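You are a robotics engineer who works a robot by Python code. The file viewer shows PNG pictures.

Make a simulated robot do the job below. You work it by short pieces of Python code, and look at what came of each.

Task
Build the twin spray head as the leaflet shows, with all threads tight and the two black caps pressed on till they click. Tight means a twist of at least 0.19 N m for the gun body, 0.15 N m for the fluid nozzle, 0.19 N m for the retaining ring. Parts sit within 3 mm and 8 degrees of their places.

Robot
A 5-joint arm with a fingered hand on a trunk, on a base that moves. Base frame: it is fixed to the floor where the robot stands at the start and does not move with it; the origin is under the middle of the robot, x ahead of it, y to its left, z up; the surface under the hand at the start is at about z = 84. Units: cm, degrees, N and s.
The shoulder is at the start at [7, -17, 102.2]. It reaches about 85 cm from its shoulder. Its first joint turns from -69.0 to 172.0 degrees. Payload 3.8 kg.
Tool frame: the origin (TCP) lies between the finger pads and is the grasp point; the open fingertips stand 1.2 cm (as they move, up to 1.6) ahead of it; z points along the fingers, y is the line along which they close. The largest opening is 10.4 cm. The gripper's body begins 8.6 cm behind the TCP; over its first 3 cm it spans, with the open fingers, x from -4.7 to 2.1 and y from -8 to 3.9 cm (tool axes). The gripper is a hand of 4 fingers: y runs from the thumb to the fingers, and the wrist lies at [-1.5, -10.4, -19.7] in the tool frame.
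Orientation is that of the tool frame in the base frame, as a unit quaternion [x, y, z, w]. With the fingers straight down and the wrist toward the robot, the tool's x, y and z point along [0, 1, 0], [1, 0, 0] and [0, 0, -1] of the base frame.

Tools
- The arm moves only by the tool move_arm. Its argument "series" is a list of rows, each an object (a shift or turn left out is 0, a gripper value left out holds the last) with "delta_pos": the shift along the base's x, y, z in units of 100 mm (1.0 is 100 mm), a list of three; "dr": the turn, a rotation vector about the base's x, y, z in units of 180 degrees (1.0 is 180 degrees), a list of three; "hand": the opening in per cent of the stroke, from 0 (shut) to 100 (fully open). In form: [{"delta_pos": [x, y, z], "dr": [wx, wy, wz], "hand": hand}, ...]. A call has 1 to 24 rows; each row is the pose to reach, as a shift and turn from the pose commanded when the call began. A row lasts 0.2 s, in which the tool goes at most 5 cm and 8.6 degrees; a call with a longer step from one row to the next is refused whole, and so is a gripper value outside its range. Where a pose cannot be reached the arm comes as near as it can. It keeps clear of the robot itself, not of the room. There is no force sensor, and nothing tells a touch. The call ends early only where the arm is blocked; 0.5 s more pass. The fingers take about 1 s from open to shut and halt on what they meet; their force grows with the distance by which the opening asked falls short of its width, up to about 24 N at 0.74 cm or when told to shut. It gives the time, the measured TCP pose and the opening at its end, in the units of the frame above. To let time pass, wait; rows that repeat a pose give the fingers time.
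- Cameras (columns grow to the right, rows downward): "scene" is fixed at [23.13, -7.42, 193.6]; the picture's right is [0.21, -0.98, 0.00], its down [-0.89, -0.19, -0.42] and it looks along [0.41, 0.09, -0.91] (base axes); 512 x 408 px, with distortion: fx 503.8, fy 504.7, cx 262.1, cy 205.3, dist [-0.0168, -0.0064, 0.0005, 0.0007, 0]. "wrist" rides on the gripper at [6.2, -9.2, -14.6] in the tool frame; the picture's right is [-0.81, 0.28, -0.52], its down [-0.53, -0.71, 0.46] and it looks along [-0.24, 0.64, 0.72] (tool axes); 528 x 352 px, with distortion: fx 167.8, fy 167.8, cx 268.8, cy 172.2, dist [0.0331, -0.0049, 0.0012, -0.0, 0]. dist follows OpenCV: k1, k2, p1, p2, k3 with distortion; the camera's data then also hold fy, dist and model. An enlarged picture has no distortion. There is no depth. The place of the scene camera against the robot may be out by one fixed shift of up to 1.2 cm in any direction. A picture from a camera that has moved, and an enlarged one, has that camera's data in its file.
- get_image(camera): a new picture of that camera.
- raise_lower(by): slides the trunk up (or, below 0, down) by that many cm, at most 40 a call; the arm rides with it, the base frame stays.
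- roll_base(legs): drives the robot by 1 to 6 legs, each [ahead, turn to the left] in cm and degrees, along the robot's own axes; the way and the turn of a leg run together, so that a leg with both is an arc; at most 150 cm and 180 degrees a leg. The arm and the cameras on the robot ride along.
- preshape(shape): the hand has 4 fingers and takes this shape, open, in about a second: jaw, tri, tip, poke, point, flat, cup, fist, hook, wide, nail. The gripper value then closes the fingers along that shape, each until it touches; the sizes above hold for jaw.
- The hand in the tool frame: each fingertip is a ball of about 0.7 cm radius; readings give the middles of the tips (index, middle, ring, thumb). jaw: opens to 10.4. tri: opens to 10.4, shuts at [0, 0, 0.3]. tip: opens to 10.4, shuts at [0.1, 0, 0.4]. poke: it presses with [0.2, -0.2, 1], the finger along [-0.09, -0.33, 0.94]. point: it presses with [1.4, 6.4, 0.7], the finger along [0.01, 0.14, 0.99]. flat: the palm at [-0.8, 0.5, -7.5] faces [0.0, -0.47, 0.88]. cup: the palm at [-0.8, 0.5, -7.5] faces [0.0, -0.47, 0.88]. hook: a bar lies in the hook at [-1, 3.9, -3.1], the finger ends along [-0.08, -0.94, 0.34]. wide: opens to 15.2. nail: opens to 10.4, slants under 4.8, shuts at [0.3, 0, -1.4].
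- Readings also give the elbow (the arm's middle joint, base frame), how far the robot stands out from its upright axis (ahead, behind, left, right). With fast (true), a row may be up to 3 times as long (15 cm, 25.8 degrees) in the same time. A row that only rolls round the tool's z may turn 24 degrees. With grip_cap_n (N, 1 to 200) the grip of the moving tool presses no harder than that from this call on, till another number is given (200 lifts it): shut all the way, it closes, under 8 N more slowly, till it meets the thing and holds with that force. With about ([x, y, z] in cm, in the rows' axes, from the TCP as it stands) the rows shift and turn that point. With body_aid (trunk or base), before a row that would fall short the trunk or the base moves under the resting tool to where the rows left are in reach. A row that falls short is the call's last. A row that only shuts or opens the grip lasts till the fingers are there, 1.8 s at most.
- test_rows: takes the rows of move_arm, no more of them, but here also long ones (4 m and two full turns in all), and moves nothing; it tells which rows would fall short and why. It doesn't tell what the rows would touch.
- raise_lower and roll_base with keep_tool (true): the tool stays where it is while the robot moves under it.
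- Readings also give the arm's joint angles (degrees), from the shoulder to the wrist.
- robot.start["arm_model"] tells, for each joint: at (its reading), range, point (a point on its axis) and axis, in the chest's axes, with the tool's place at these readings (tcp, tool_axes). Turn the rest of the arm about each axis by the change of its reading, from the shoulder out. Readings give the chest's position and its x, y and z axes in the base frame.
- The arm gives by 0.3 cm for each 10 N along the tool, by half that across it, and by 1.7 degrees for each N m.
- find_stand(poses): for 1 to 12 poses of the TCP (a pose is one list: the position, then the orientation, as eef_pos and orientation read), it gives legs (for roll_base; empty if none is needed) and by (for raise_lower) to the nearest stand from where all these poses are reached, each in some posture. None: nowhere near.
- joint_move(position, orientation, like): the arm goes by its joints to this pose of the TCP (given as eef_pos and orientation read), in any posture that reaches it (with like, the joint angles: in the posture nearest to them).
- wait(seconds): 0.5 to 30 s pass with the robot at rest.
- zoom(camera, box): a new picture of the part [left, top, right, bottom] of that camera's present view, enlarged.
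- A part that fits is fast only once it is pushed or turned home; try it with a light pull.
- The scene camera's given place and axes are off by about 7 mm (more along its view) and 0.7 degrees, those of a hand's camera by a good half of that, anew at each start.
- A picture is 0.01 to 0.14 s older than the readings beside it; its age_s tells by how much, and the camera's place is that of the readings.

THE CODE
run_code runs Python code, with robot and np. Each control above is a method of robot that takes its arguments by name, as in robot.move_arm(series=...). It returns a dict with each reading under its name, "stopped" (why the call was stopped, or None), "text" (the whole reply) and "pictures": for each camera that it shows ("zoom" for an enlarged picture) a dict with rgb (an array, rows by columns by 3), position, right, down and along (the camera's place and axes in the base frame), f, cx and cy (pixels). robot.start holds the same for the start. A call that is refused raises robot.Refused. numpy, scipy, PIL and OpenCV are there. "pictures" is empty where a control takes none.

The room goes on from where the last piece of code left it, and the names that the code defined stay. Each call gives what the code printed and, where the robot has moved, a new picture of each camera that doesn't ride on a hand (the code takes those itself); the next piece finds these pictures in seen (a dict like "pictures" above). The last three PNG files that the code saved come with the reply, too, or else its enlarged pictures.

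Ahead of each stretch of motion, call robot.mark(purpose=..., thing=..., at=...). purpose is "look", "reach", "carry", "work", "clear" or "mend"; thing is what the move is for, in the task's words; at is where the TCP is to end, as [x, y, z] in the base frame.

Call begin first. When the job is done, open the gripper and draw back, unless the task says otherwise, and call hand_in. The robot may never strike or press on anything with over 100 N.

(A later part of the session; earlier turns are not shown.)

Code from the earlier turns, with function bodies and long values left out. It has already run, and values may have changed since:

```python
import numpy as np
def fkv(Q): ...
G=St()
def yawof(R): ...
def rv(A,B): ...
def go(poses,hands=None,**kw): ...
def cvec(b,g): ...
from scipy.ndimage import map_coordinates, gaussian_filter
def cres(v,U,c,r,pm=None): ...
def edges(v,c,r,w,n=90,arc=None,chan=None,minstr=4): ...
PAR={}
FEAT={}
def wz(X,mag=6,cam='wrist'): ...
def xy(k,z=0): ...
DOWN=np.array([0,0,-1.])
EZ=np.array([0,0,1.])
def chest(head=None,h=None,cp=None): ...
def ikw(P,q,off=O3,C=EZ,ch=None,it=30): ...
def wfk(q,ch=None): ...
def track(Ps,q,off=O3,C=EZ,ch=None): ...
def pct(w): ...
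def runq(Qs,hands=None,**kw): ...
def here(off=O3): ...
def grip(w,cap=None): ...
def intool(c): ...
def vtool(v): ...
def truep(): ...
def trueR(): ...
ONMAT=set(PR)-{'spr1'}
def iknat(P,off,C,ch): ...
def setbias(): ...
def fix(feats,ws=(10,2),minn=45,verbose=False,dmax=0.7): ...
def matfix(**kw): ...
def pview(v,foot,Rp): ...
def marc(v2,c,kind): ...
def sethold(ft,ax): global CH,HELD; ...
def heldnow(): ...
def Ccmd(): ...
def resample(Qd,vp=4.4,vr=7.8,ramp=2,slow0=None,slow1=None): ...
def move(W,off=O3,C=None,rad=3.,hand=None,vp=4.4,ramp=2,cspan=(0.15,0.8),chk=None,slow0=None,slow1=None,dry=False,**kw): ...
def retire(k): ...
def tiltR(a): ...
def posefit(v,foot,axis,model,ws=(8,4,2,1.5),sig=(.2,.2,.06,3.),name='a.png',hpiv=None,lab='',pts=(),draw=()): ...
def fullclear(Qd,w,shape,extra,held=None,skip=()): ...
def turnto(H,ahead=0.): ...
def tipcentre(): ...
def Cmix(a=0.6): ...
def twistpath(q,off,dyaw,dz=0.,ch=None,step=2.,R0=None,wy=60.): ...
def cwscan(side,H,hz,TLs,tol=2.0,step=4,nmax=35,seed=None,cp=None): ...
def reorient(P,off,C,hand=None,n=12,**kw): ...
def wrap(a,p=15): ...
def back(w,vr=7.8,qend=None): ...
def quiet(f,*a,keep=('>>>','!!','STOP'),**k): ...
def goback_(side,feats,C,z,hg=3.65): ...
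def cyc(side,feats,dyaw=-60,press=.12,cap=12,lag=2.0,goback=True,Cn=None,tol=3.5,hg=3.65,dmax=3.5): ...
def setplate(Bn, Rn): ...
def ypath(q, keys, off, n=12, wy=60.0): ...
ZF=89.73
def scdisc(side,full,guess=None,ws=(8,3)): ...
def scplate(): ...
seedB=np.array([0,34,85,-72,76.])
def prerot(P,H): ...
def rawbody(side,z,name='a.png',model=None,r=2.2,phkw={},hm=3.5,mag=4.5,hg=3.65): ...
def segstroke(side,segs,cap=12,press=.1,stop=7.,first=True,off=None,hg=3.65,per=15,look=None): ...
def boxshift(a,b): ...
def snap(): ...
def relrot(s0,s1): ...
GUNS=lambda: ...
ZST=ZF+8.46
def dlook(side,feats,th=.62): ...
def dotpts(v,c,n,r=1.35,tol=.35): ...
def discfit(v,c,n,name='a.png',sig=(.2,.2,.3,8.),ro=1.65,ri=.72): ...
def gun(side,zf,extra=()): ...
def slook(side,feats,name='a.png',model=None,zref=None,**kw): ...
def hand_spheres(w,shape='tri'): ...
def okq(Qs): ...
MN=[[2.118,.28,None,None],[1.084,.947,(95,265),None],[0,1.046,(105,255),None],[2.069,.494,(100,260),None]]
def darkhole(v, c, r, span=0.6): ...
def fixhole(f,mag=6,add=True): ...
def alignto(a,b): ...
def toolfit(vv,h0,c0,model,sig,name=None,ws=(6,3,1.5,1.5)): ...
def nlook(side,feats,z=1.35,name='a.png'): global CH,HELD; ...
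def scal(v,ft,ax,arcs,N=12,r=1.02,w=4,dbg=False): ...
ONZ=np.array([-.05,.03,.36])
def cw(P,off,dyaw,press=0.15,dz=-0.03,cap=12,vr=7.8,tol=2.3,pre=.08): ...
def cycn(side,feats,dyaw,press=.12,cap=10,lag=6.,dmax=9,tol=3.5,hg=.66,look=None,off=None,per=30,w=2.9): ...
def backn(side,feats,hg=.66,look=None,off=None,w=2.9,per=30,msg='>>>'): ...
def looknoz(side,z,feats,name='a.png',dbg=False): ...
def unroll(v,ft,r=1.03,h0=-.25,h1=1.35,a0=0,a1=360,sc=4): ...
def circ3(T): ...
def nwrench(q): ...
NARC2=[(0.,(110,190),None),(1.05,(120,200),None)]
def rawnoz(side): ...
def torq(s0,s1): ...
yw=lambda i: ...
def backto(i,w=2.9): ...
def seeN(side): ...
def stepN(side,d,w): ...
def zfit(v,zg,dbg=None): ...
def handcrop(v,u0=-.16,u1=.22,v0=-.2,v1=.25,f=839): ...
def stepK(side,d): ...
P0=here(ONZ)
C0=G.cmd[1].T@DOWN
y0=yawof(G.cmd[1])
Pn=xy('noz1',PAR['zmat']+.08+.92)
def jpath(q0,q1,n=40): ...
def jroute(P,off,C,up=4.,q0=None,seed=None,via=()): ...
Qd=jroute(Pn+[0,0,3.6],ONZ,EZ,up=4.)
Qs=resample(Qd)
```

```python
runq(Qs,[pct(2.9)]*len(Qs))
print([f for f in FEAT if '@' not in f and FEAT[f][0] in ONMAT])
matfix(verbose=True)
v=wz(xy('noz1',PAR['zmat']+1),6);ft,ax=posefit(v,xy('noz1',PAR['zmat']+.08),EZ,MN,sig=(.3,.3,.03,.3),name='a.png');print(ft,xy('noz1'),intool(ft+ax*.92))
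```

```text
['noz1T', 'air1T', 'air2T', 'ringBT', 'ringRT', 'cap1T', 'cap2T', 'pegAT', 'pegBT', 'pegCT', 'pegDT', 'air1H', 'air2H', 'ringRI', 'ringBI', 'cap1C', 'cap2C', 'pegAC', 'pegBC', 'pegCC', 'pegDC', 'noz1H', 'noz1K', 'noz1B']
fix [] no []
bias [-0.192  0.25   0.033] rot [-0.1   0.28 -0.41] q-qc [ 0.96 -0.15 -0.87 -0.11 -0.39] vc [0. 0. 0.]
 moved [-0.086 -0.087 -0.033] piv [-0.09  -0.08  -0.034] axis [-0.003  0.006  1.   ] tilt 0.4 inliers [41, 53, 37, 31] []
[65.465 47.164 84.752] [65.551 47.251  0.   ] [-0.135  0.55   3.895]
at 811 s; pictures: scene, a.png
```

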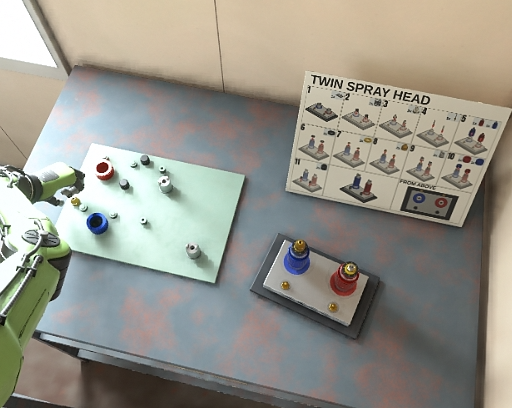

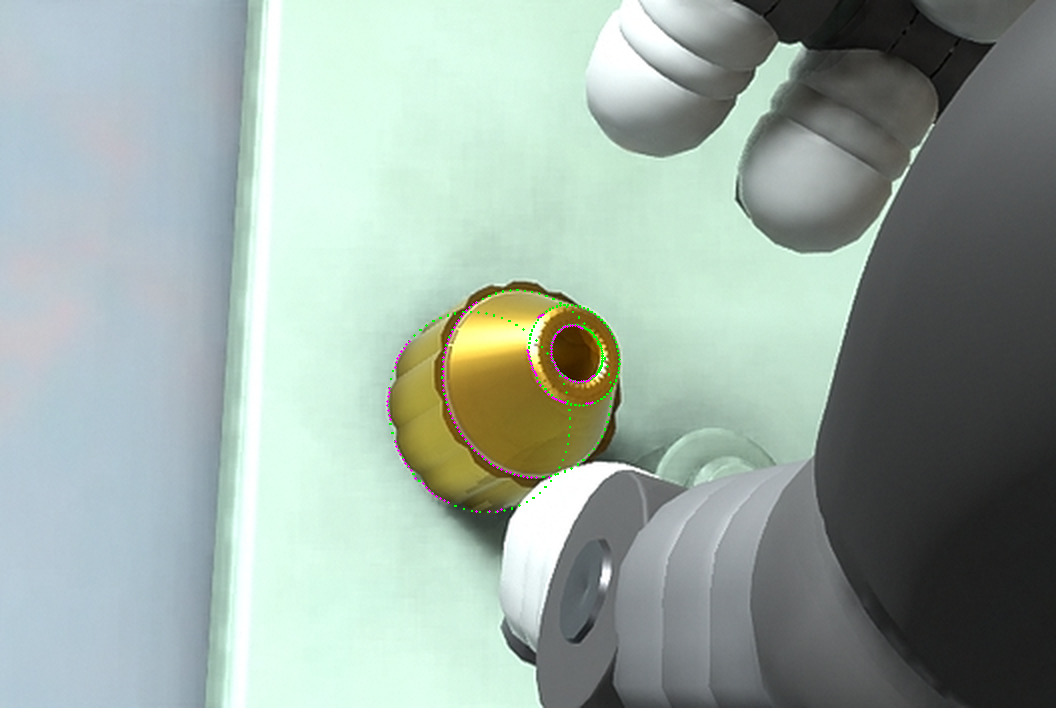

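```python
Pn=np.r_[ft[:2],PAR['zmat']+.08+.95]
P0=here(ONZ)
Qs=move([Pn+[0,0,2.2],Pn],off=ONZ,C=EZ,rad=1.,vp=1.8,ramp=1,dry=True);print(len(Qs),fullclear(G.dense,2.9,'tri',[]))
runq(Qs);setbias()
v=wz(xy('noz1',PAR['zmat']+1),6);ft,ax=posefit(v,np.r_[ft[:2],PAR['zmat']+.08],EZ,[MN[0],MN[1],MN[3]],sig=(.3,.3,.03,.3),name='a.png');print(ft,intool(ft+ax*.92),G.st['fingertips'],G.st['eef_pos'])
```

```text
5 {'noz1': (0.33, 0.93), 'pegB': (0.67, 0.93), 'table': (0.84, 0.93), 'ringR': (2.96, 0.93), 'ringB': (3.71, 0.93)}
bias [-0.091  0.266  0.086] rot [-0.33  0.38 -0.31] q-qc [ 0.72 -0.19 -0.42 -0.48 -0.43] vc [0. 0. 0.]
 moved [ 0.116  0.048 -0.012] piv [ 0.114  0.054 -0.012] axis [-0.001  0.004  1.   ] tilt 0.2 inliers [39, 60, 14] []
[65.581 47.212 84.773] [-0.012  0.045  0.455] [[0.86, 2.23, 0.42], [-0.9, 2.12, 0.3], [-2.5, -0.72, -5.65], [-0.13, -2.32, 0.34]] [65.45, 47.3, 86.16]
at 812 s; pictures: scene, a.png
```

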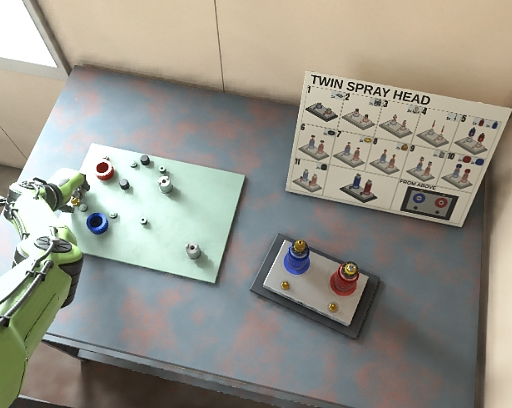

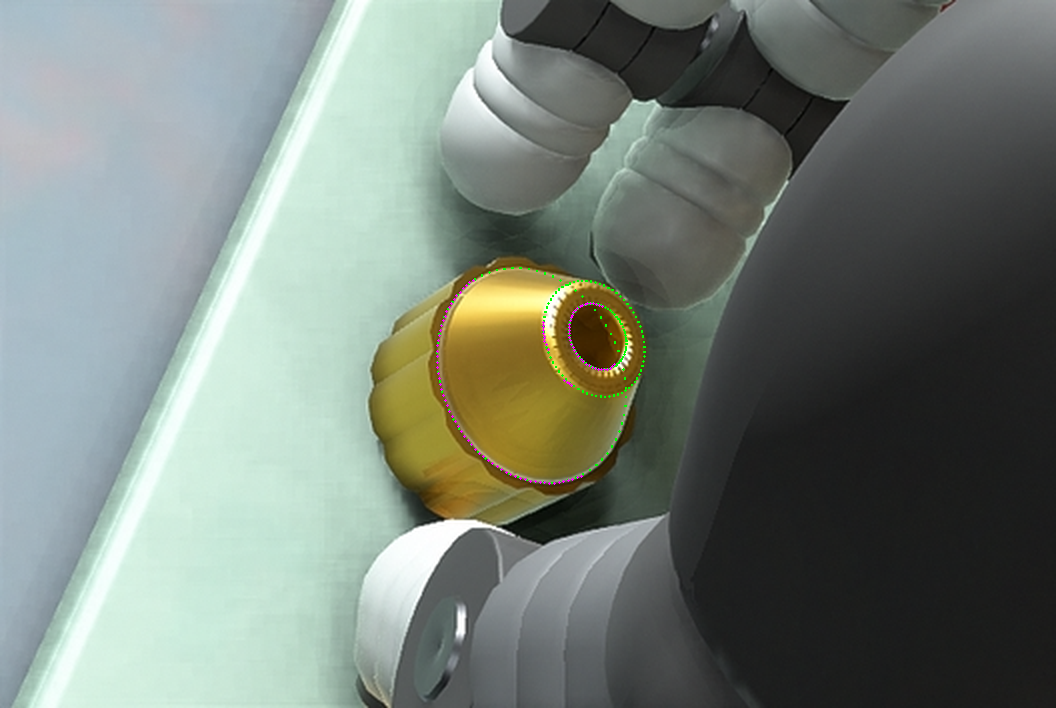

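```python
q=track([G.cmd[0]+G.cmd[1]@ONZ+[0,0,-.12]],G.qc,ONZ,EZ)[-1]
go([wfk(q),wfk(q)],[pct(2.9),0],grip_cap_n=7);G.qc=q.copy()
print(G.st['opening'],G.st['fingertips'],circ3(np.array(G.st['fingertips'])[[0,1,3]]),G.st['eef_pos'])
setbias();v=wz(xy('noz1',PAR['zmat']+1),6);ft,ax=posefit(v,np.r_[ft[:2],PAR['zmat']+.08],EZ,[MN[0],MN[1],MN[3]],sig=(.3,.3,.03,2),name='a.png');sethold(ft,ax)
```

```text
1.68 [[0.81, 1.29, 0.38], [-0.92, 1.34, 0.35], [-2.5, -0.72, -5.65], [0.08, -1.84, 0.32]] (array([-0.097, -0.149]), np.float64(1.7007452106205139)) [65.55, 47.32, 86.02]
bias [-0.093  0.403  0.038] rot [-0.33  0.3  -0.5 ] q-qc [ 1.02 -0.15 -0.73 -0.5  -0.42] vc [0. 0. 0.]
 moved [-0.117  0.11   0.008] piv [0.007 0.093 0.003] axis [ 0.07  -0.01   0.997] tilt 4.1 inliers [18, 14, 26] []
HELD [-0.042 -0.064  1.188] CH [ 0.013 -0.065  0.998]
at 813 s; pictures: scene, a.png
```

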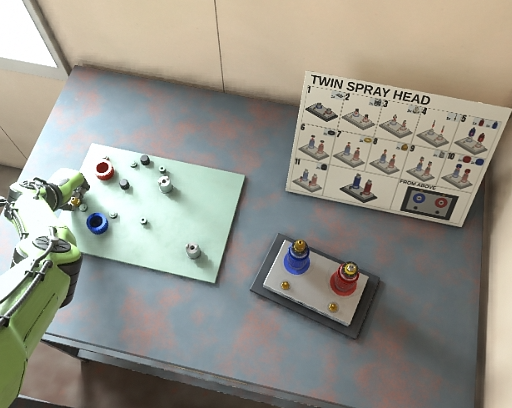

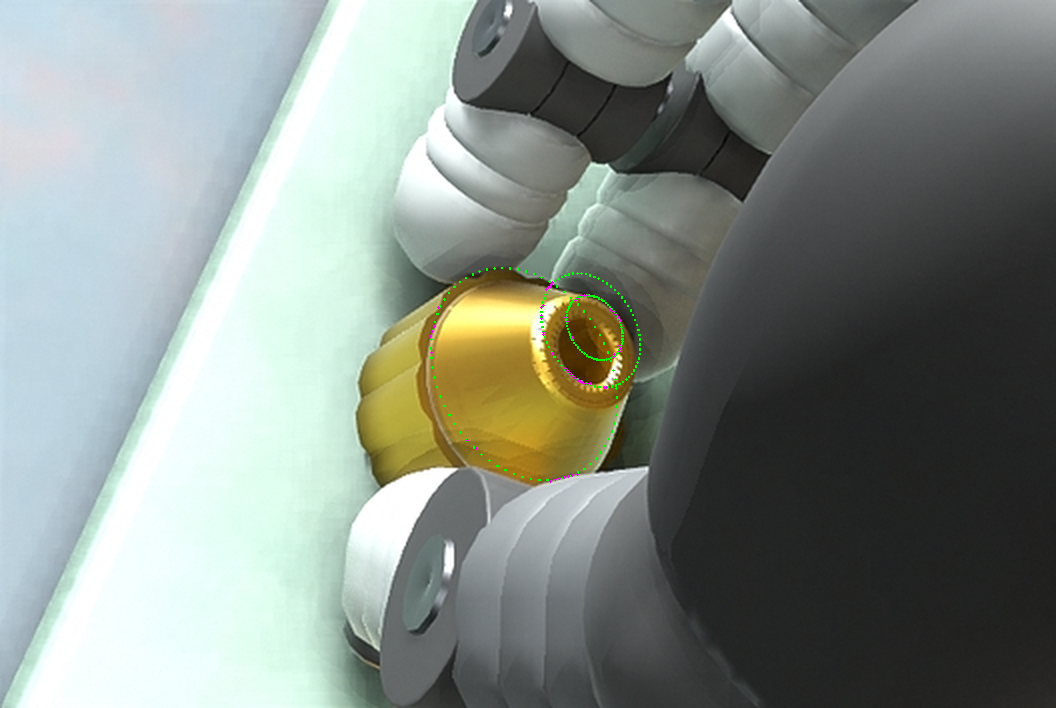

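```python
robot.mark(purpose='carry',thing='fluid nozzle',at=[float(x) for x in xy('R',ZST+.7)])
P0=G.cmd[0]+G.cmd[1]@ONZ
Qs=track([P0+[0,0,d] for d in(.1,.5,1.3,2.3,3.0)],G.qc,ONZ,EZ);runq(Qs);setbias()
print(G.st['opening'],G.st['fingertips'],circ3(np.array(G.st['fingertips'])[[0,1,3]]))
retire('noz1');ONMAT.discard('noz1')
HELD=np.array([-.1,-.1,1.25]);CH=EZ.copy();ft,ax=heldnow();G.v=wz(ft+ax,6)
HELD,CH=toolfit(G.v,HELD,CH,MN,(.3,.3,.01,4),name='a.png',ws=(14,8,4,2,1.5));print(HELD,CH)
```

```text
bias [-0.032  0.39   0.111] rot [ 0.15  0.21 -0.51] q-qc [ 0.44 -0.12 -0.21 -0.21  0.14] vc [0. 0. 0.]
1.52 [[0.88, 1.16, 0.45], [-0.84, 1.46, 0.37], [-2.6, -0.38, -6.44], [0.01, -1.59, 0.3]] (array([-0.21 , -0.008]), np.float64(1.5973739751742273))
[-0.142 -0.055  1.247] [ 0.012 -0.062  0.998]
at 815 s; pictures: scene, a.png
```

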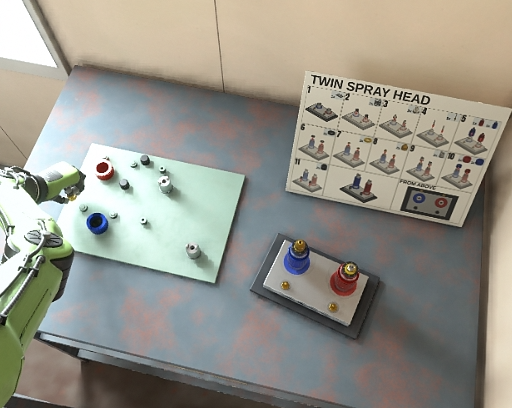

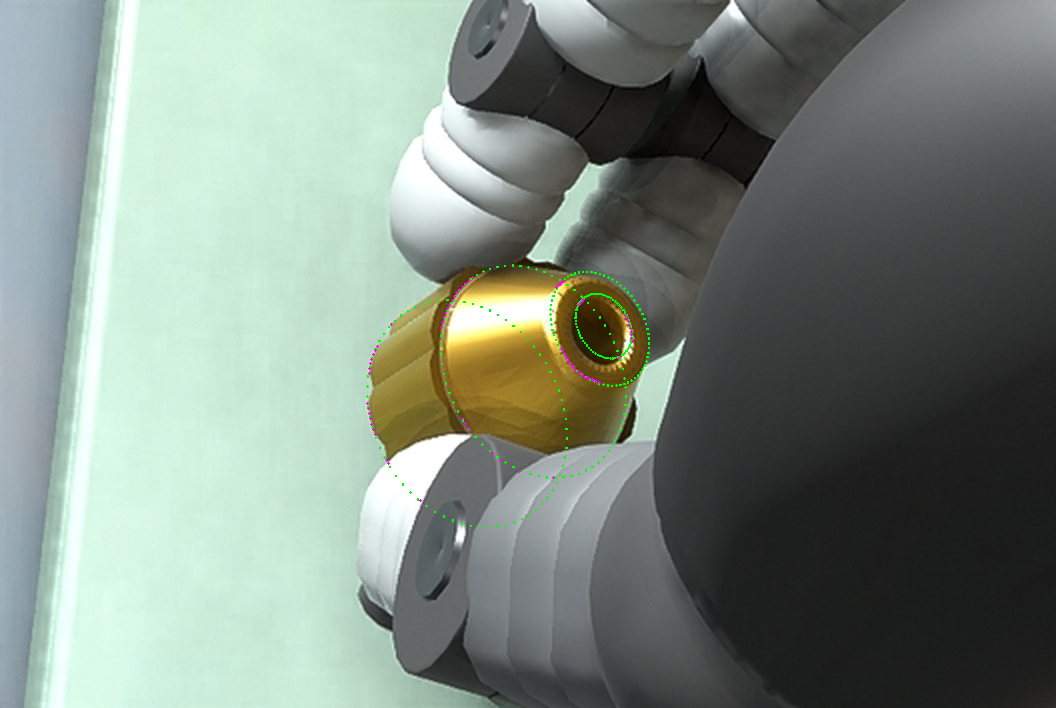

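```python
def multifit(v,h0,model,sig,n=14,name='a.png',jit=(.08,2.)):
    rng=np.random.default_rng(0);best=[]
    p,R=vtool(v)
    for k in range(n):
        h=np.array(h0)+np.r_[rng.normal(0,jit[0],2),0]*(k>0);c=cvec(*(rng.normal(0,jit[1],2)*(k>0)))
        h,c=toolfit(v,h,c,model,sig,ws=(5,2.5,1.5,1.5));v2=pview(v,p+R@h,tiltR(-R@c));sc=0
        for m in model:
            cc=np.array([0,0,m[0]]);e=edges(v2,cc,m[1],1.5,60,marc(v2,cc,m[2]),m[3]);sc+=(abs(cres(v2,e,cc,m[1]))<.7).sum() if len(e)>2 else 0
        best.append((sc,h,c))
    best.sort(key=lambda t:-t[0]);print([(b[0],b[1][:2].round(2),b[2][:2].round(3)) for b in best[:4]])
    return toolfit(v,best[0][1],best[0][2],model,sig,name=name,ws=(1.5,1.5))
HELD,CH=multifit(G.v,[-.12,0,1.25],MN,(.3,.3,.01,4));print(HELD,CH)
HR=19.2
Pc=xy('R',ZST+1.25+1.0)
Ppre=prerot(Pc+[0,0,2.0],HR);print(Ppre)
Qd=jroute(Ppre,ONZ,EZ,up=-3.);print(Qd[-1].round(0),fullclear(Qd,1.5,'tri',GUNS(),held=[(1,1.1)]),okq(resample(Qd))['text'][:60],len(resample(Qd)))
print([wfk(q)[0].round(0) for q in resample(Qd)])
```

```text
[(np.int64(111), array([-0.16,  0.  ]), array([-0.006, -0.004])), (np.int64(109), array([-0.16, -0.  ]), array([-0.005, -0.007])), (np.int64(106), array([-0.16,  0.01]), array([-0.007, -0.002])), (np.int64(86), array([-0.17, -0.11]), array([ 0.025, -0.074]))]
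[-0.159  0.005  1.253] [-0.006 -0.004  1.   ]
[ 54.297  55.981 102.44 ]
[  8.  37.  87. -97.  90.] {'pegB': (2.11, 0.0), 'table': (3.44, 0.0)} every row is in reach
fingertips at the last pose, as now be 9
[array([65., 48., 90.]), array([64., 50., 91.]), array([62., 52., 93.]), array([59., 54., 95.]), array([57., 55., 98.]), array([ 54.,  56., 100.]), array([ 54.,  56., 102.]), array([ 54.,  56., 102.]), array([ 54.,  56., 103.])]
at 815 s; pictures: scene, a.png
```

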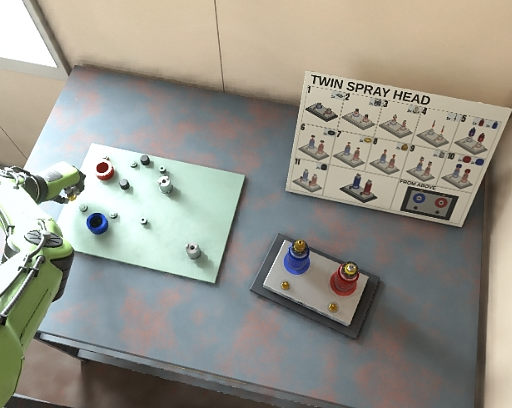

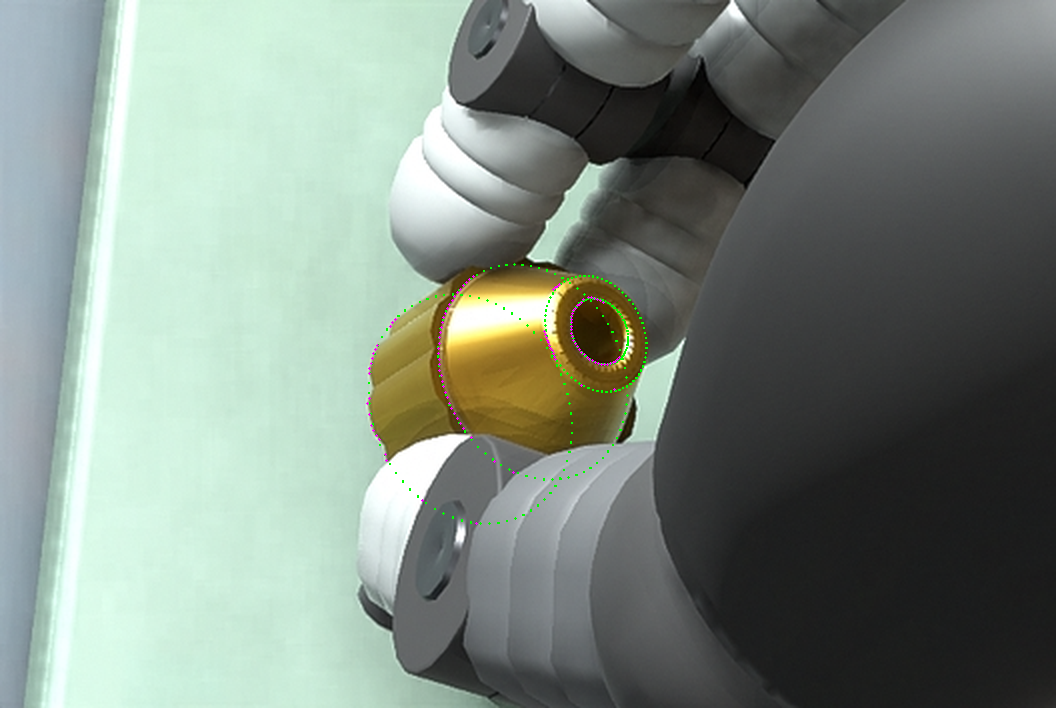

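```python
runq(resample(Qd,slow0=(1.,1.5)))
turnto(HR)
ft,ax=nlook('R',['discB','discR'],z=1.25)
print(G.st['opening'],circ3(np.array(G.st['fingertips'])[[0,1,3]]))
```

```text
base [  1.27   16.65  148.289] 19.23 t 820.2 q-qc [ 0.68 -0.19 -0.34 -0.41 -0.12]
fix [('discB', 0.3), ('discR', 0.2)] no []
bias [-0.013  0.127  0.212] rot [ 0.16  0.16 -0.38] q-qc [ 0.68 -0.19 -0.34 -0.41 -0.12] vc [-0.03 -0.03  0.06]
HELD [-0.155 -0.007  1.249] [-0.044  0.001  0.999] foot off [-0.222  0.08   3.461] tilt [0.045 0.007]
1.33 (array([-0.126, -0.05 ]), np.float64(1.5456844627553106))
at 820 s; pictures: scene, a.png
```

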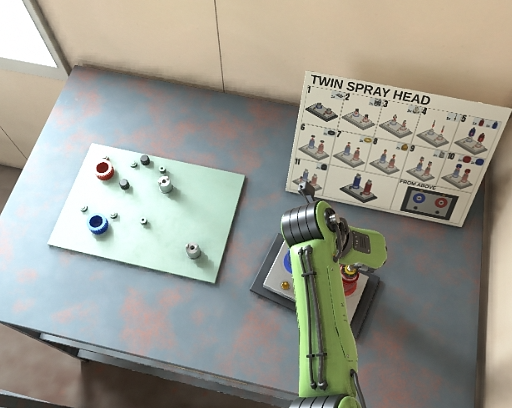

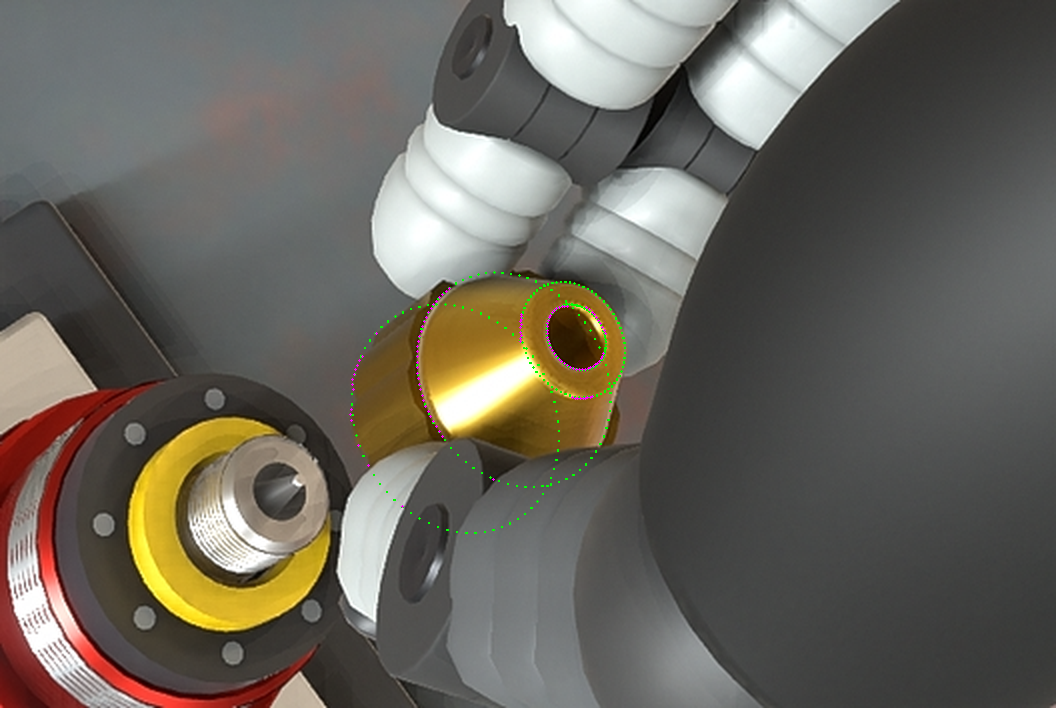

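```python
C=Cmix(.5)
Qs=move([xy('R',ZST+1.6),xy('R',ZST+.3)],off=HELD,C=C,rad=.8,vp=1.4,ramp=1,cspan=(0,.6),dry=True);print(len(Qs),Qs[-1].round(0))
runq(Qs)
ft,ax=nlook('R',['discB','discR'],z=1.25)
```

```text
5 [  4.  37.  85. -86.  86.]
fix [('discB', 0.5), ('discR', 0.3)] no []
bias [-0.15   0.187 -0.091] rot [ 0.34  0.1  -0.46] q-qc [ 0.42 -0.27 -0.17 -0.39  0.1 ] vc [-0.04 -0.07 -0.08]
HELD [-0.146 -0.153  1.248] [-0.039 -0.071  0.997] foot off [-0.184  0.206 -0.001] tilt [ 0.043 -0.065]
at 822 s; pictures: scene, a.png
```

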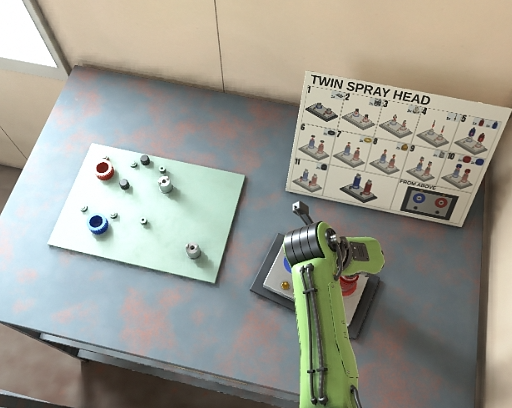

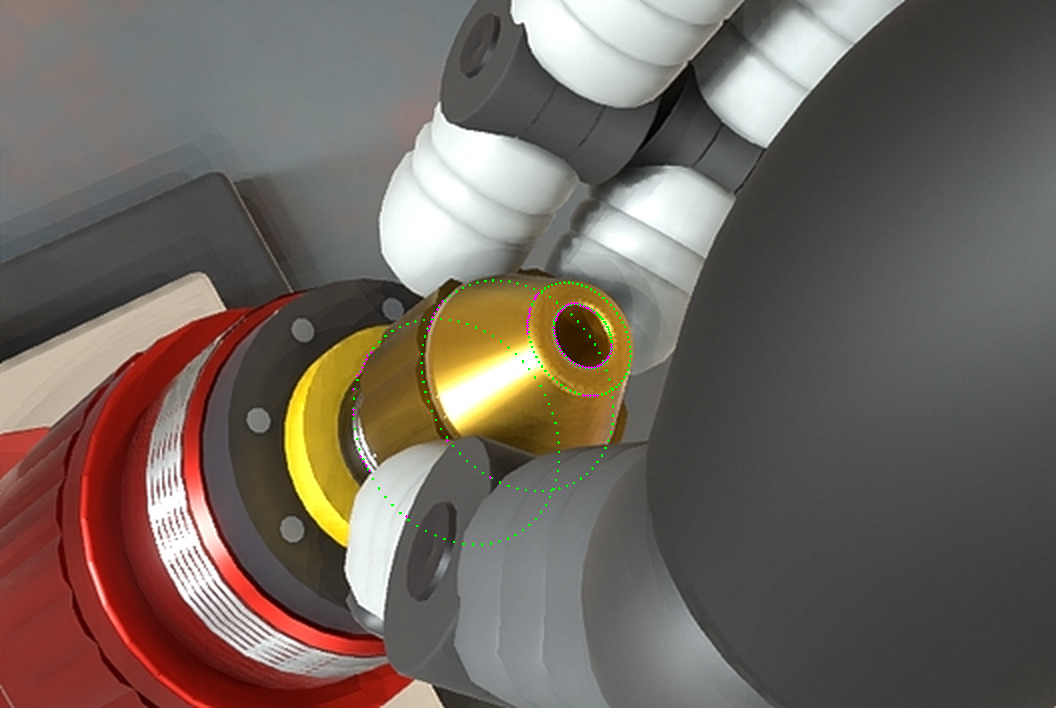

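```python
HELD,CH=toolfit(G.v,np.array([-.155,-.007,1.25]),np.array([-.044,.001,.999]),[MN[0],MN[1],MN[3]],(.1,.1,.01,1.),name='a.png',ws=(3,2,1.5));ft,ax=heldnow()
print(HELD,CH,(ft-xy('R',ZST)).round(3),ax.round(3),G.st['eef_pos'],G.cmd[0])
```

```text
[-0.172  0.027  1.249] [-0.05   0.009  0.999] [-0.143  0.029 -0.003] [0.023 0.014 1.   ] [58.02, -17.1, 99.39] [ 58.115 -17.403  99.531]
at 822 s; pictures: a.png
```

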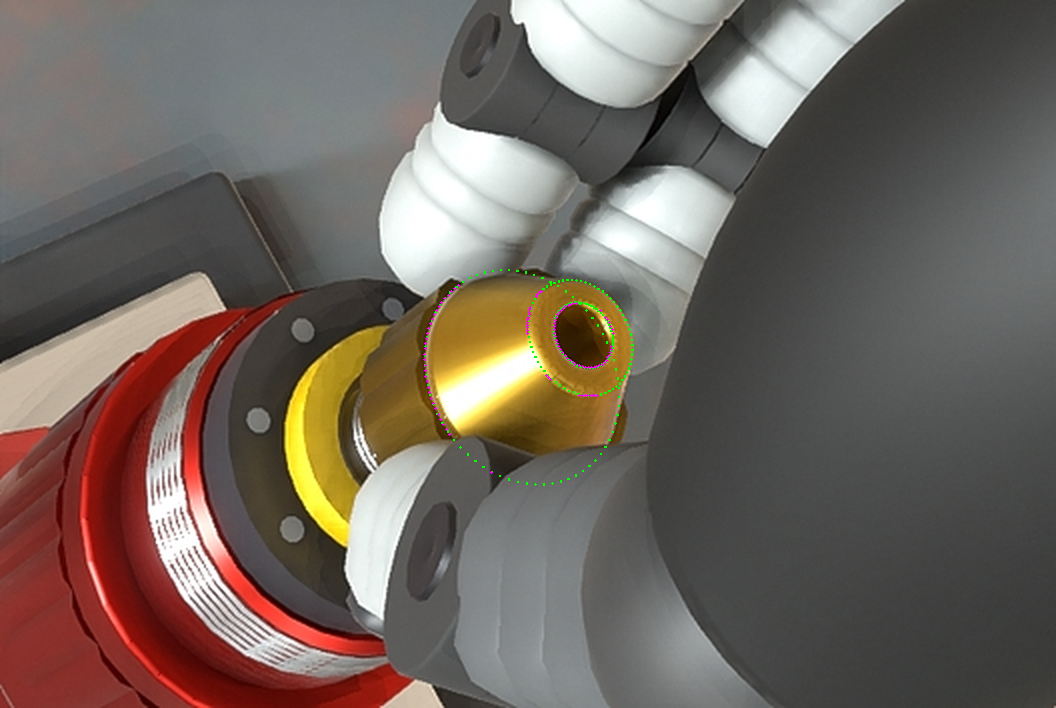

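```python
C=Cmix(.6)
Qs=track([xy('R',ZST+d)-G.bias for d in(.03,-.03,-.3,-.55,-.65)],G.qc,HELD,C);runq(Qs)
fix(['discB','discR']);ft,ax=heldnow();G.v=wz(ft+ax,6)
h_,c_=toolfit(G.v,HELD,CH,[MN[0],MN[1],MN[3]],(.1,.1,.01,1.5),name='a.png',ws=(5,3,2,1.5));print(h_,c_,(truep()+trueR()@h_-xy('R',ZST)).round(3),(-trueR()@c_).round(3))
print(posefit(G.v,xy('R',ZST-.58),EZ,[MN[0],MN[1],MN[3]],sig=(.02,.02,.3,.2),name='b.png',ws=(8,4,2,1.5))[0]-xy('R',ZST))
```

```text
fix [('discR', 0.2)] no ['discB']
bias [-0.037  0.144  0.051] rot [ 0.29  0.29 -0.16] q-qc [ 0.58 -0.26 -0.28 -0.42 -0.2 ] vc [-0.05  0.06  0.01]
[-0.238  0.041  1.246] [-0.041  0.026  0.999] [ 0.049 -0.074 -0.507] [-0.002  0.019  1.   ]
 moved [ 0.047 -0.017  0.109] piv [ 0.049 -0.015  0.109] axis [0.001 0.001 1.   ] tilt 0.1 inliers [48, 31, 32] []
[ 0.047 -0.017 -0.471]
at 823 s; pictures: scene, a.png, b.png
```

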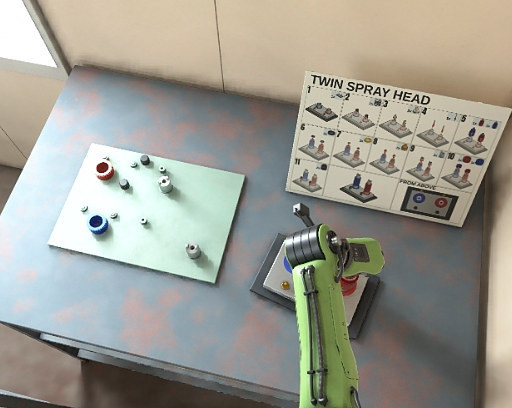

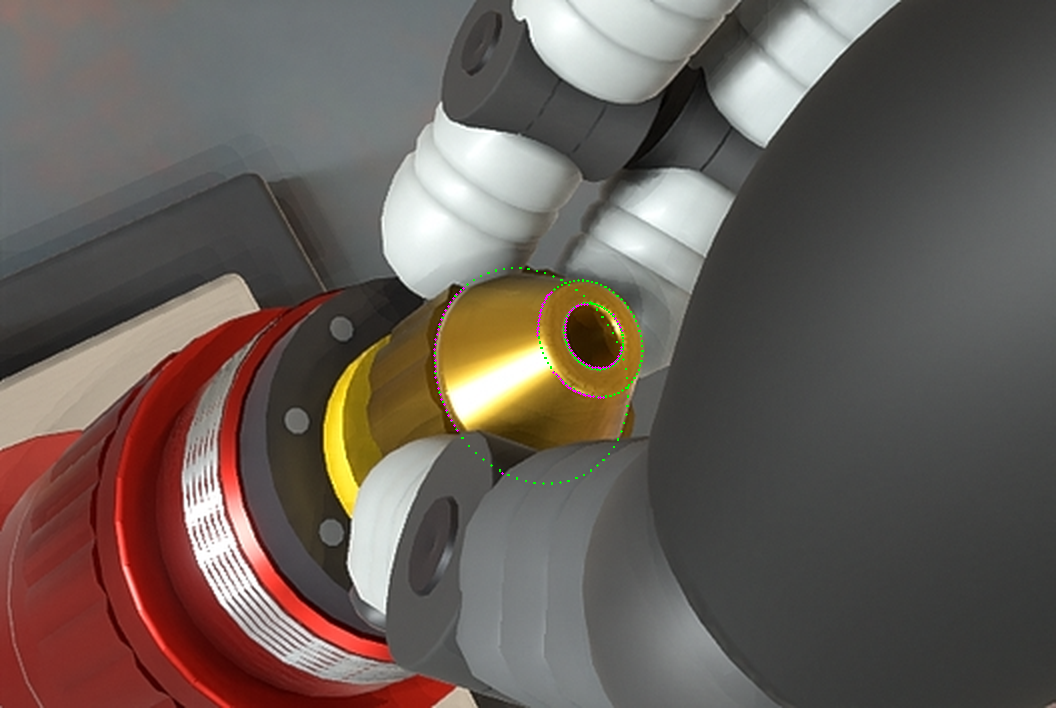

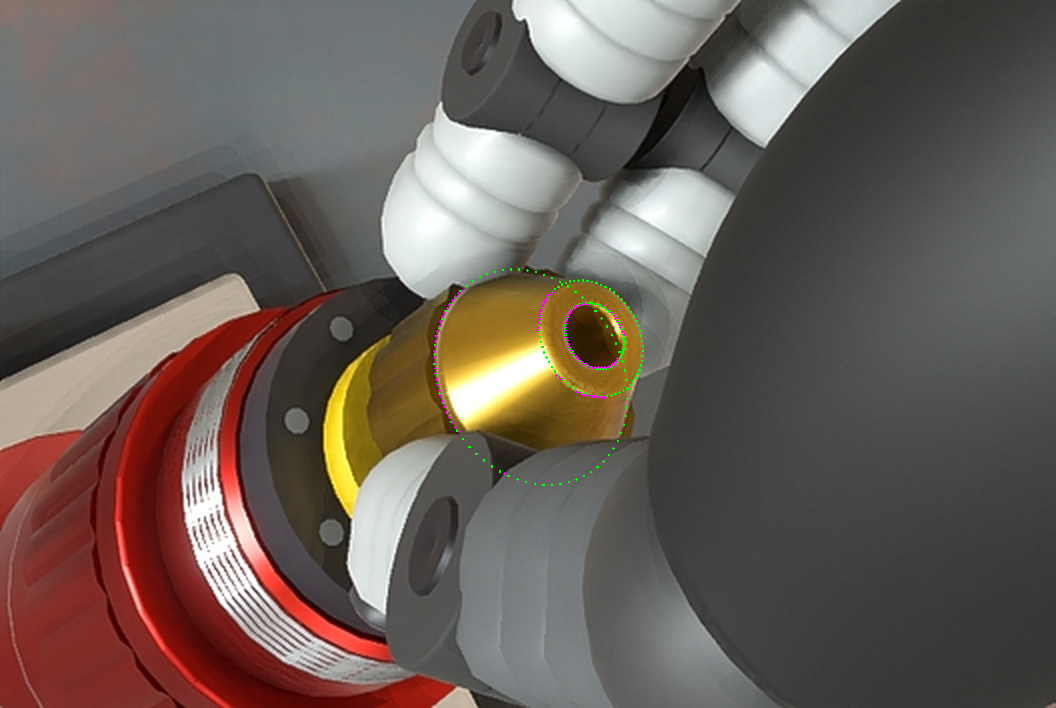

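```python
grip(pct(2.9))
robot.mark(purpose='work',thing='fluid nozzle',at=[float(x) for x in xy('R',ZST+.35)])
r=cwscan('R',G.head,G.cp[2]-(ZST-.8+.66+.36),[(b,g) for b in np.arange(1,4.1,.25) for g in np.arange(-1,3.1,1.)],tol=2.6,step=3,seed=seedB);print(r[:4])
CR=cvec(*r[0][1]);G.bias=np.array([0.,.14,.08])
reorient(xy('R',ZST-.585+.62),ONZ,CR,hand=pct(2.9))
NARC=NARC2
ft,ax,ph=looknoz('R',ZST-.585,['discB','discR'])
S=dict(tot=0.,z=float(ft[2]),ph=ph,b=G.bias.copy(),zs=[(0,float(ft[2]))],dp=np.zeros(2));print(S,G.qc.round(0))
Qd,res=twistpath(G.qc,ONZ,-90,-.03);print(res.round(1),Qd[-1].round(0),fullclear(Qd,2.9,'tri',gun('B',ZF)))
```

```text
opening 2.88 [[0.82, 2.16, 0.46], [-0.86, 2.21, 0.4], [-2.51, -0.59, -5.51], [-0.04, -2.23, 0.32]]
[(np.float64(87.0), (np.float64(1.75), np.float64(0.0)), -72, np.float64(2.5), array([  7.,  35.,  81., -88.,  88.])), (np.float64(87.0), (np.float64(1.75), np.float64(-1.0)), -74, np.float64(2.5), array([  6.,  35.,  81., -88.,  89.])), (np.float64(87.0), (np.float64(1.75), np.float64(1.0)), -71, np.float64(2.6), array([  7.,  35.,  81., -87.,  85.])), (np.float64(87.0), (np.float64(2.0), np.float64(3.0)), -68, np.float64(2.5), array([  7.,  35.,  80., -87.,  82.]))]
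fix [('discB', 0.3), ('discR', 0.3)] no []
bias [-0.036  0.076  0.139] rot [ 0.24  0.02 -0.36] q-qc [ 0.41 -0.11 -0.23 -0.25  0.13] vc [0.02 0.04 0.02]
 moved [-0.011 -0.023 -0.008] piv [-0.01  -0.017 -0.008] axis [0.001 0.003 1.   ] tilt 0.2 inliers [46, 58, 25] []
   foot [-0.011 -0.023 -0.593] intool [-0.01 -0.    0.39] phase (23.6, 1.0) yaw -73.5
{'tot': 0.0, 'z': 97.59680181903343, 'ph': 23.6, 'b': array([-0.036,  0.076,  0.139]), 'zs': [(0, 97.59680181903343)], 'dp': array([0., 0.])} [  7.  36.  81. -88.  88.]
[0.  0.3 0.6 0.8 1.1 1.3 1.5 1.7 1.9 2.  2.1 2.2 2.3 2.4 2.4 2.4 2.5 2.4 2.4 2.3 2.3 2.2 2.1 1.9 1.8 1.6 1.5 1.3 1.1 0.8 0.6 0.4 0.2 0.1 0.3 0.5 0.7 0.8 0.8 0.8 0.5 0.2
 0.4 1.1] [ 53.  31.   6. -93. 148.] {}
at 826 s; pictures: scene, a.png
```

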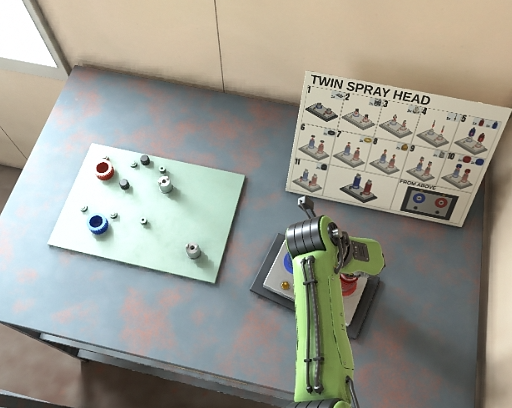

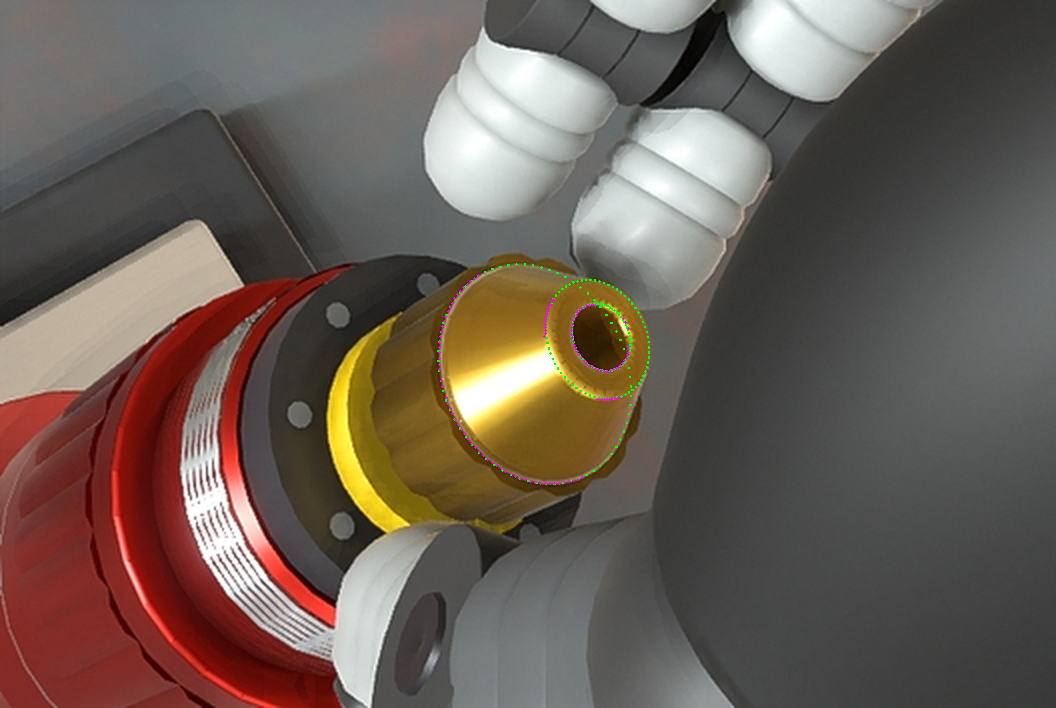

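```python
LOGN=[]
def cycq(side,dyaw,cap,hg=.66,press=.12,w=2.9):
    y0=yawof(trueR());S['C']=G.cmd[1].T@DOWN;G.bias=S['b'].copy();ph0=S['ph'];psi=S['tot']-y0
    quiet(cw,xy(side,S['z']+hg),ONZ,dyaw,press=press,cap=cap,tol=3.5)
    ft,ax,ph=quiet(looknoz,side,S['z'],['discB','discR'],'b.png');hand=yawof(trueR())-y0
    T=np.array(G.st['fingertips'])[[0,1,3]];c=intool(ft);rho=np.linalg.norm(T[:,:2]-intool(ft+ax*.66)[:2],axis=1);op=G.st['opening'];bz=G.bias.copy()
    lg=(rv(trueR(),G.cmd[1])[2]+rv(G.R,G.cmd[1])[2])/2;lagend=wrap(ph-ph0-hand-6,30)+6
    S['ze']=S['z']-.02
    back(w,qend=ikw(xy(side,S['ze']+hg)-S['b'],G.tw0,ONZ,S['C'])[0]);ft,ax,ph=quiet(looknoz,side,S['z'],['discB','discR'])
    S['z']=float(ft[2]);S['ph']=ph;S['b']=S['b']*.6+.4*G.bias;lag=wrap(ph-ph0-hand-6,30)+6;S['tot']+=hand+lag;S['zs'].append((S['tot'],S['z']))
    LOGN.append((cap,psi,c[2],circ3(T)[1],lag))
    print('cap %d psi72 %.0f hand %.1f | TCP-foot %.2f rt %.2f rho %s op %.2f tipz %s bias %s yawlag %.2f | lagend %.1f lag %.1f tot %.0f z %.3f t %.0f'%(cap,psi%72,hand,c[2],circ3(T)[1],rho.round(2),op,T[:,2],bz.round(2),lg,lagend,lag,S['tot'],S['z']-ZST,G.st['time_s']))
    return lag
for dy,cap in [(-76,8),(-76,8),(-64,14)]: 
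    if cycq('R',dy,cap)>18: break
```

```text
cap 8 psi72 2 hand -75.1 | TCP-foot 0.99 rt 1.52 rho [1.51 1.5  1.53] op 1.25 tipz [0.43 0.45 0.28] bias [-0.06  0.07  0.22] yawlag -0.41 | lagend 11.4 lag 11.5 tot -64 z -0.649 t 834
cap 8 psi72 9 hand -75.0 | TCP-foot 0.98 rt 1.50 rho [1.42 1.49 1.56] op 1.27 tipz [0.39 0.41 0.29] bias [-0.01  0.06  0.2 ] yawlag -0.19 | lagend 4.5 lag 4.8 tot -134 z -0.672 t 841
cap 14 psi72 10 hand -63.3 | TCP-foot 0.97 rt 1.45 rho [1.45 1.41 1.47] op 1.32 tipz [0.45 0.35 0.28] bias [0.01 0.11 0.23] yawlag -0.43 | lagend 7.3 lag 7.3 tot -190 z -0.652 t 848
at 848 s; pictures: scene, b.png, a.png
```

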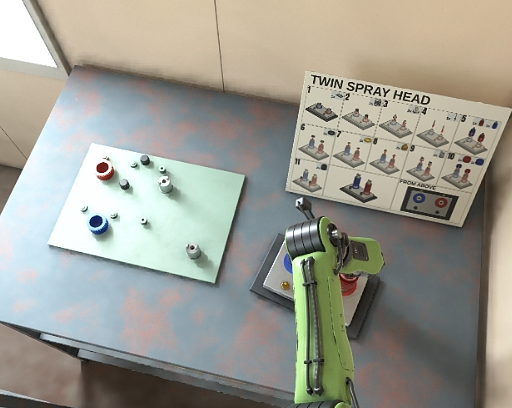

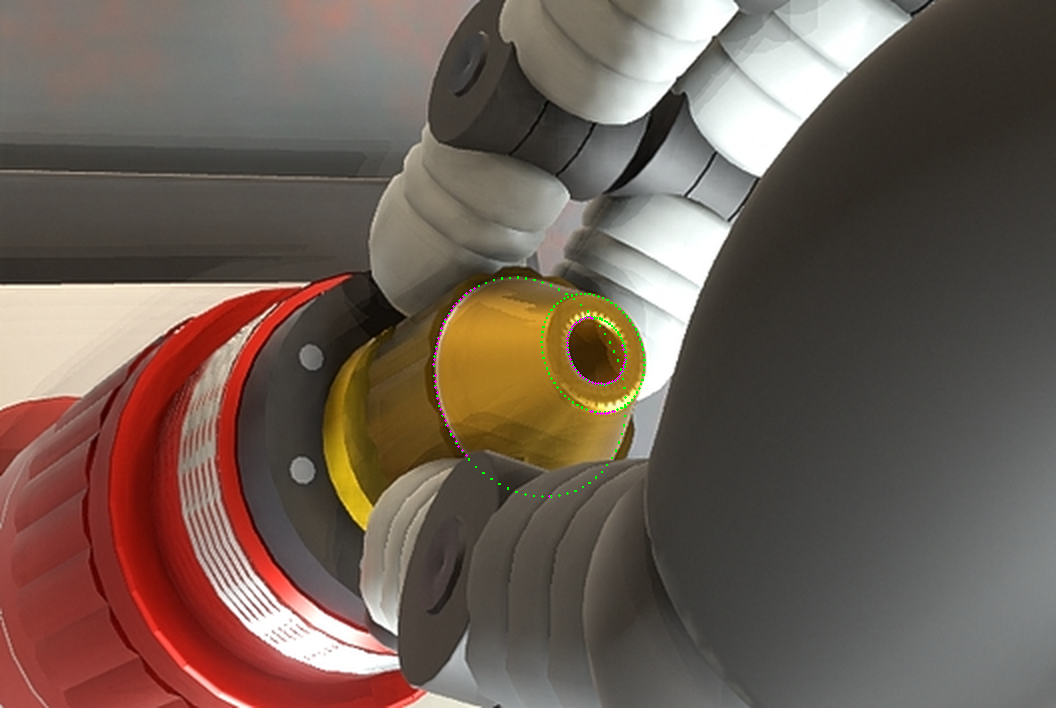

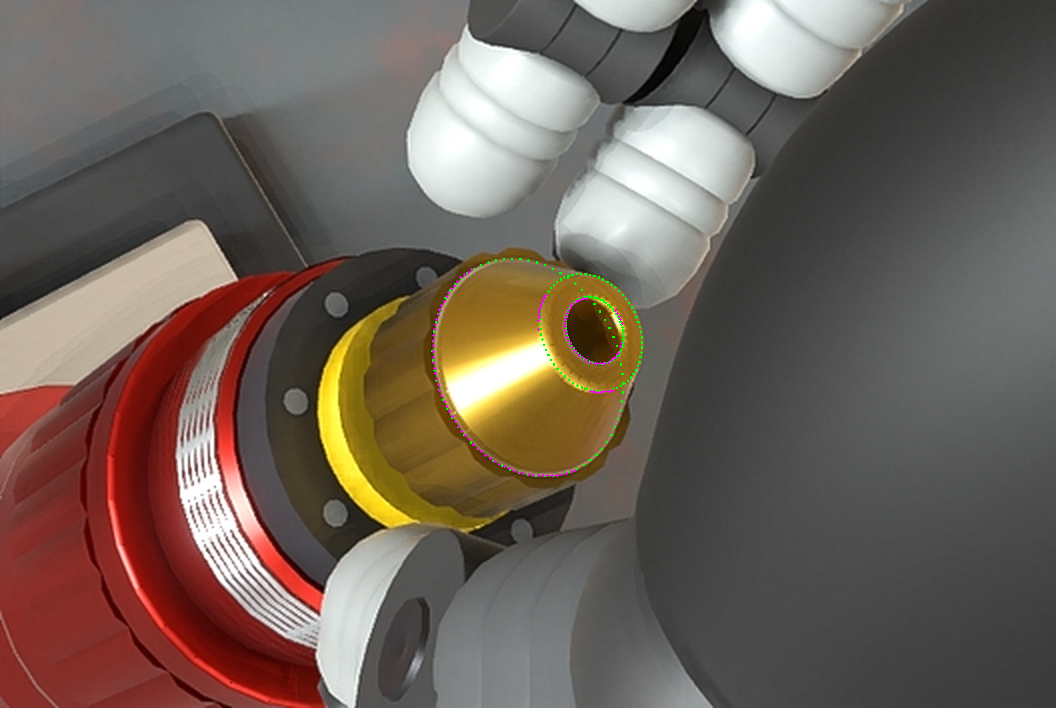

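```python
for dy,cap,hg in [(-76,24,.66),(-62,24,.66),(-76,14,.92),(-62,14,.92)]: 
    if cycq('R',dy,cap,hg=hg)>18: break
```

```text
cap 24 psi72 26 hand -75.6 | TCP-foot 0.95 rt 1.42 rho [1.46 1.44 1.39] op 1.06 tipz [0.23 0.4  0.17] bias [ 0.12 -0.13  0.23] yawlag -0.40 | lagend 5.8 lag 6.4 tot -259 z -0.720 t 856
cap 24 psi72 28 hand -61.5 | TCP-foot 0.99 rt 1.49 rho [1.48 1.45 1.53] op 1.28 tipz [0.37 0.35 0.16] bias [-0.05  0.13  0.31] yawlag -0.42 | lagend -4.4 lag -5.0 tot -326 z -0.691 t 862
cap 14 psi72 33 hand -77.0 | TCP-foot 1.07 rt 1.59 rho [1.57 1.57 1.61] op 1.44 tipz [0.33 0.45 0.22] bias [-0.03  0.05  0.04] yawlag -0.43 | lagend 12.4 lag 12.5 tot -390 z -0.717 t 870
cap 14 psi72 42 hand -61.8 | TCP-foot 1.19 rt 1.55 rho [1.48 1.44 1.68] op 1.47 tipz [0.37 0.24 0.22] bias [0.03 0.01 0.19] yawlag -0.38 | lagend 7.1 lag 7.4 tot -444 z -0.770 t 876
at 876 s; pictures: scene, b.png, a.png
```

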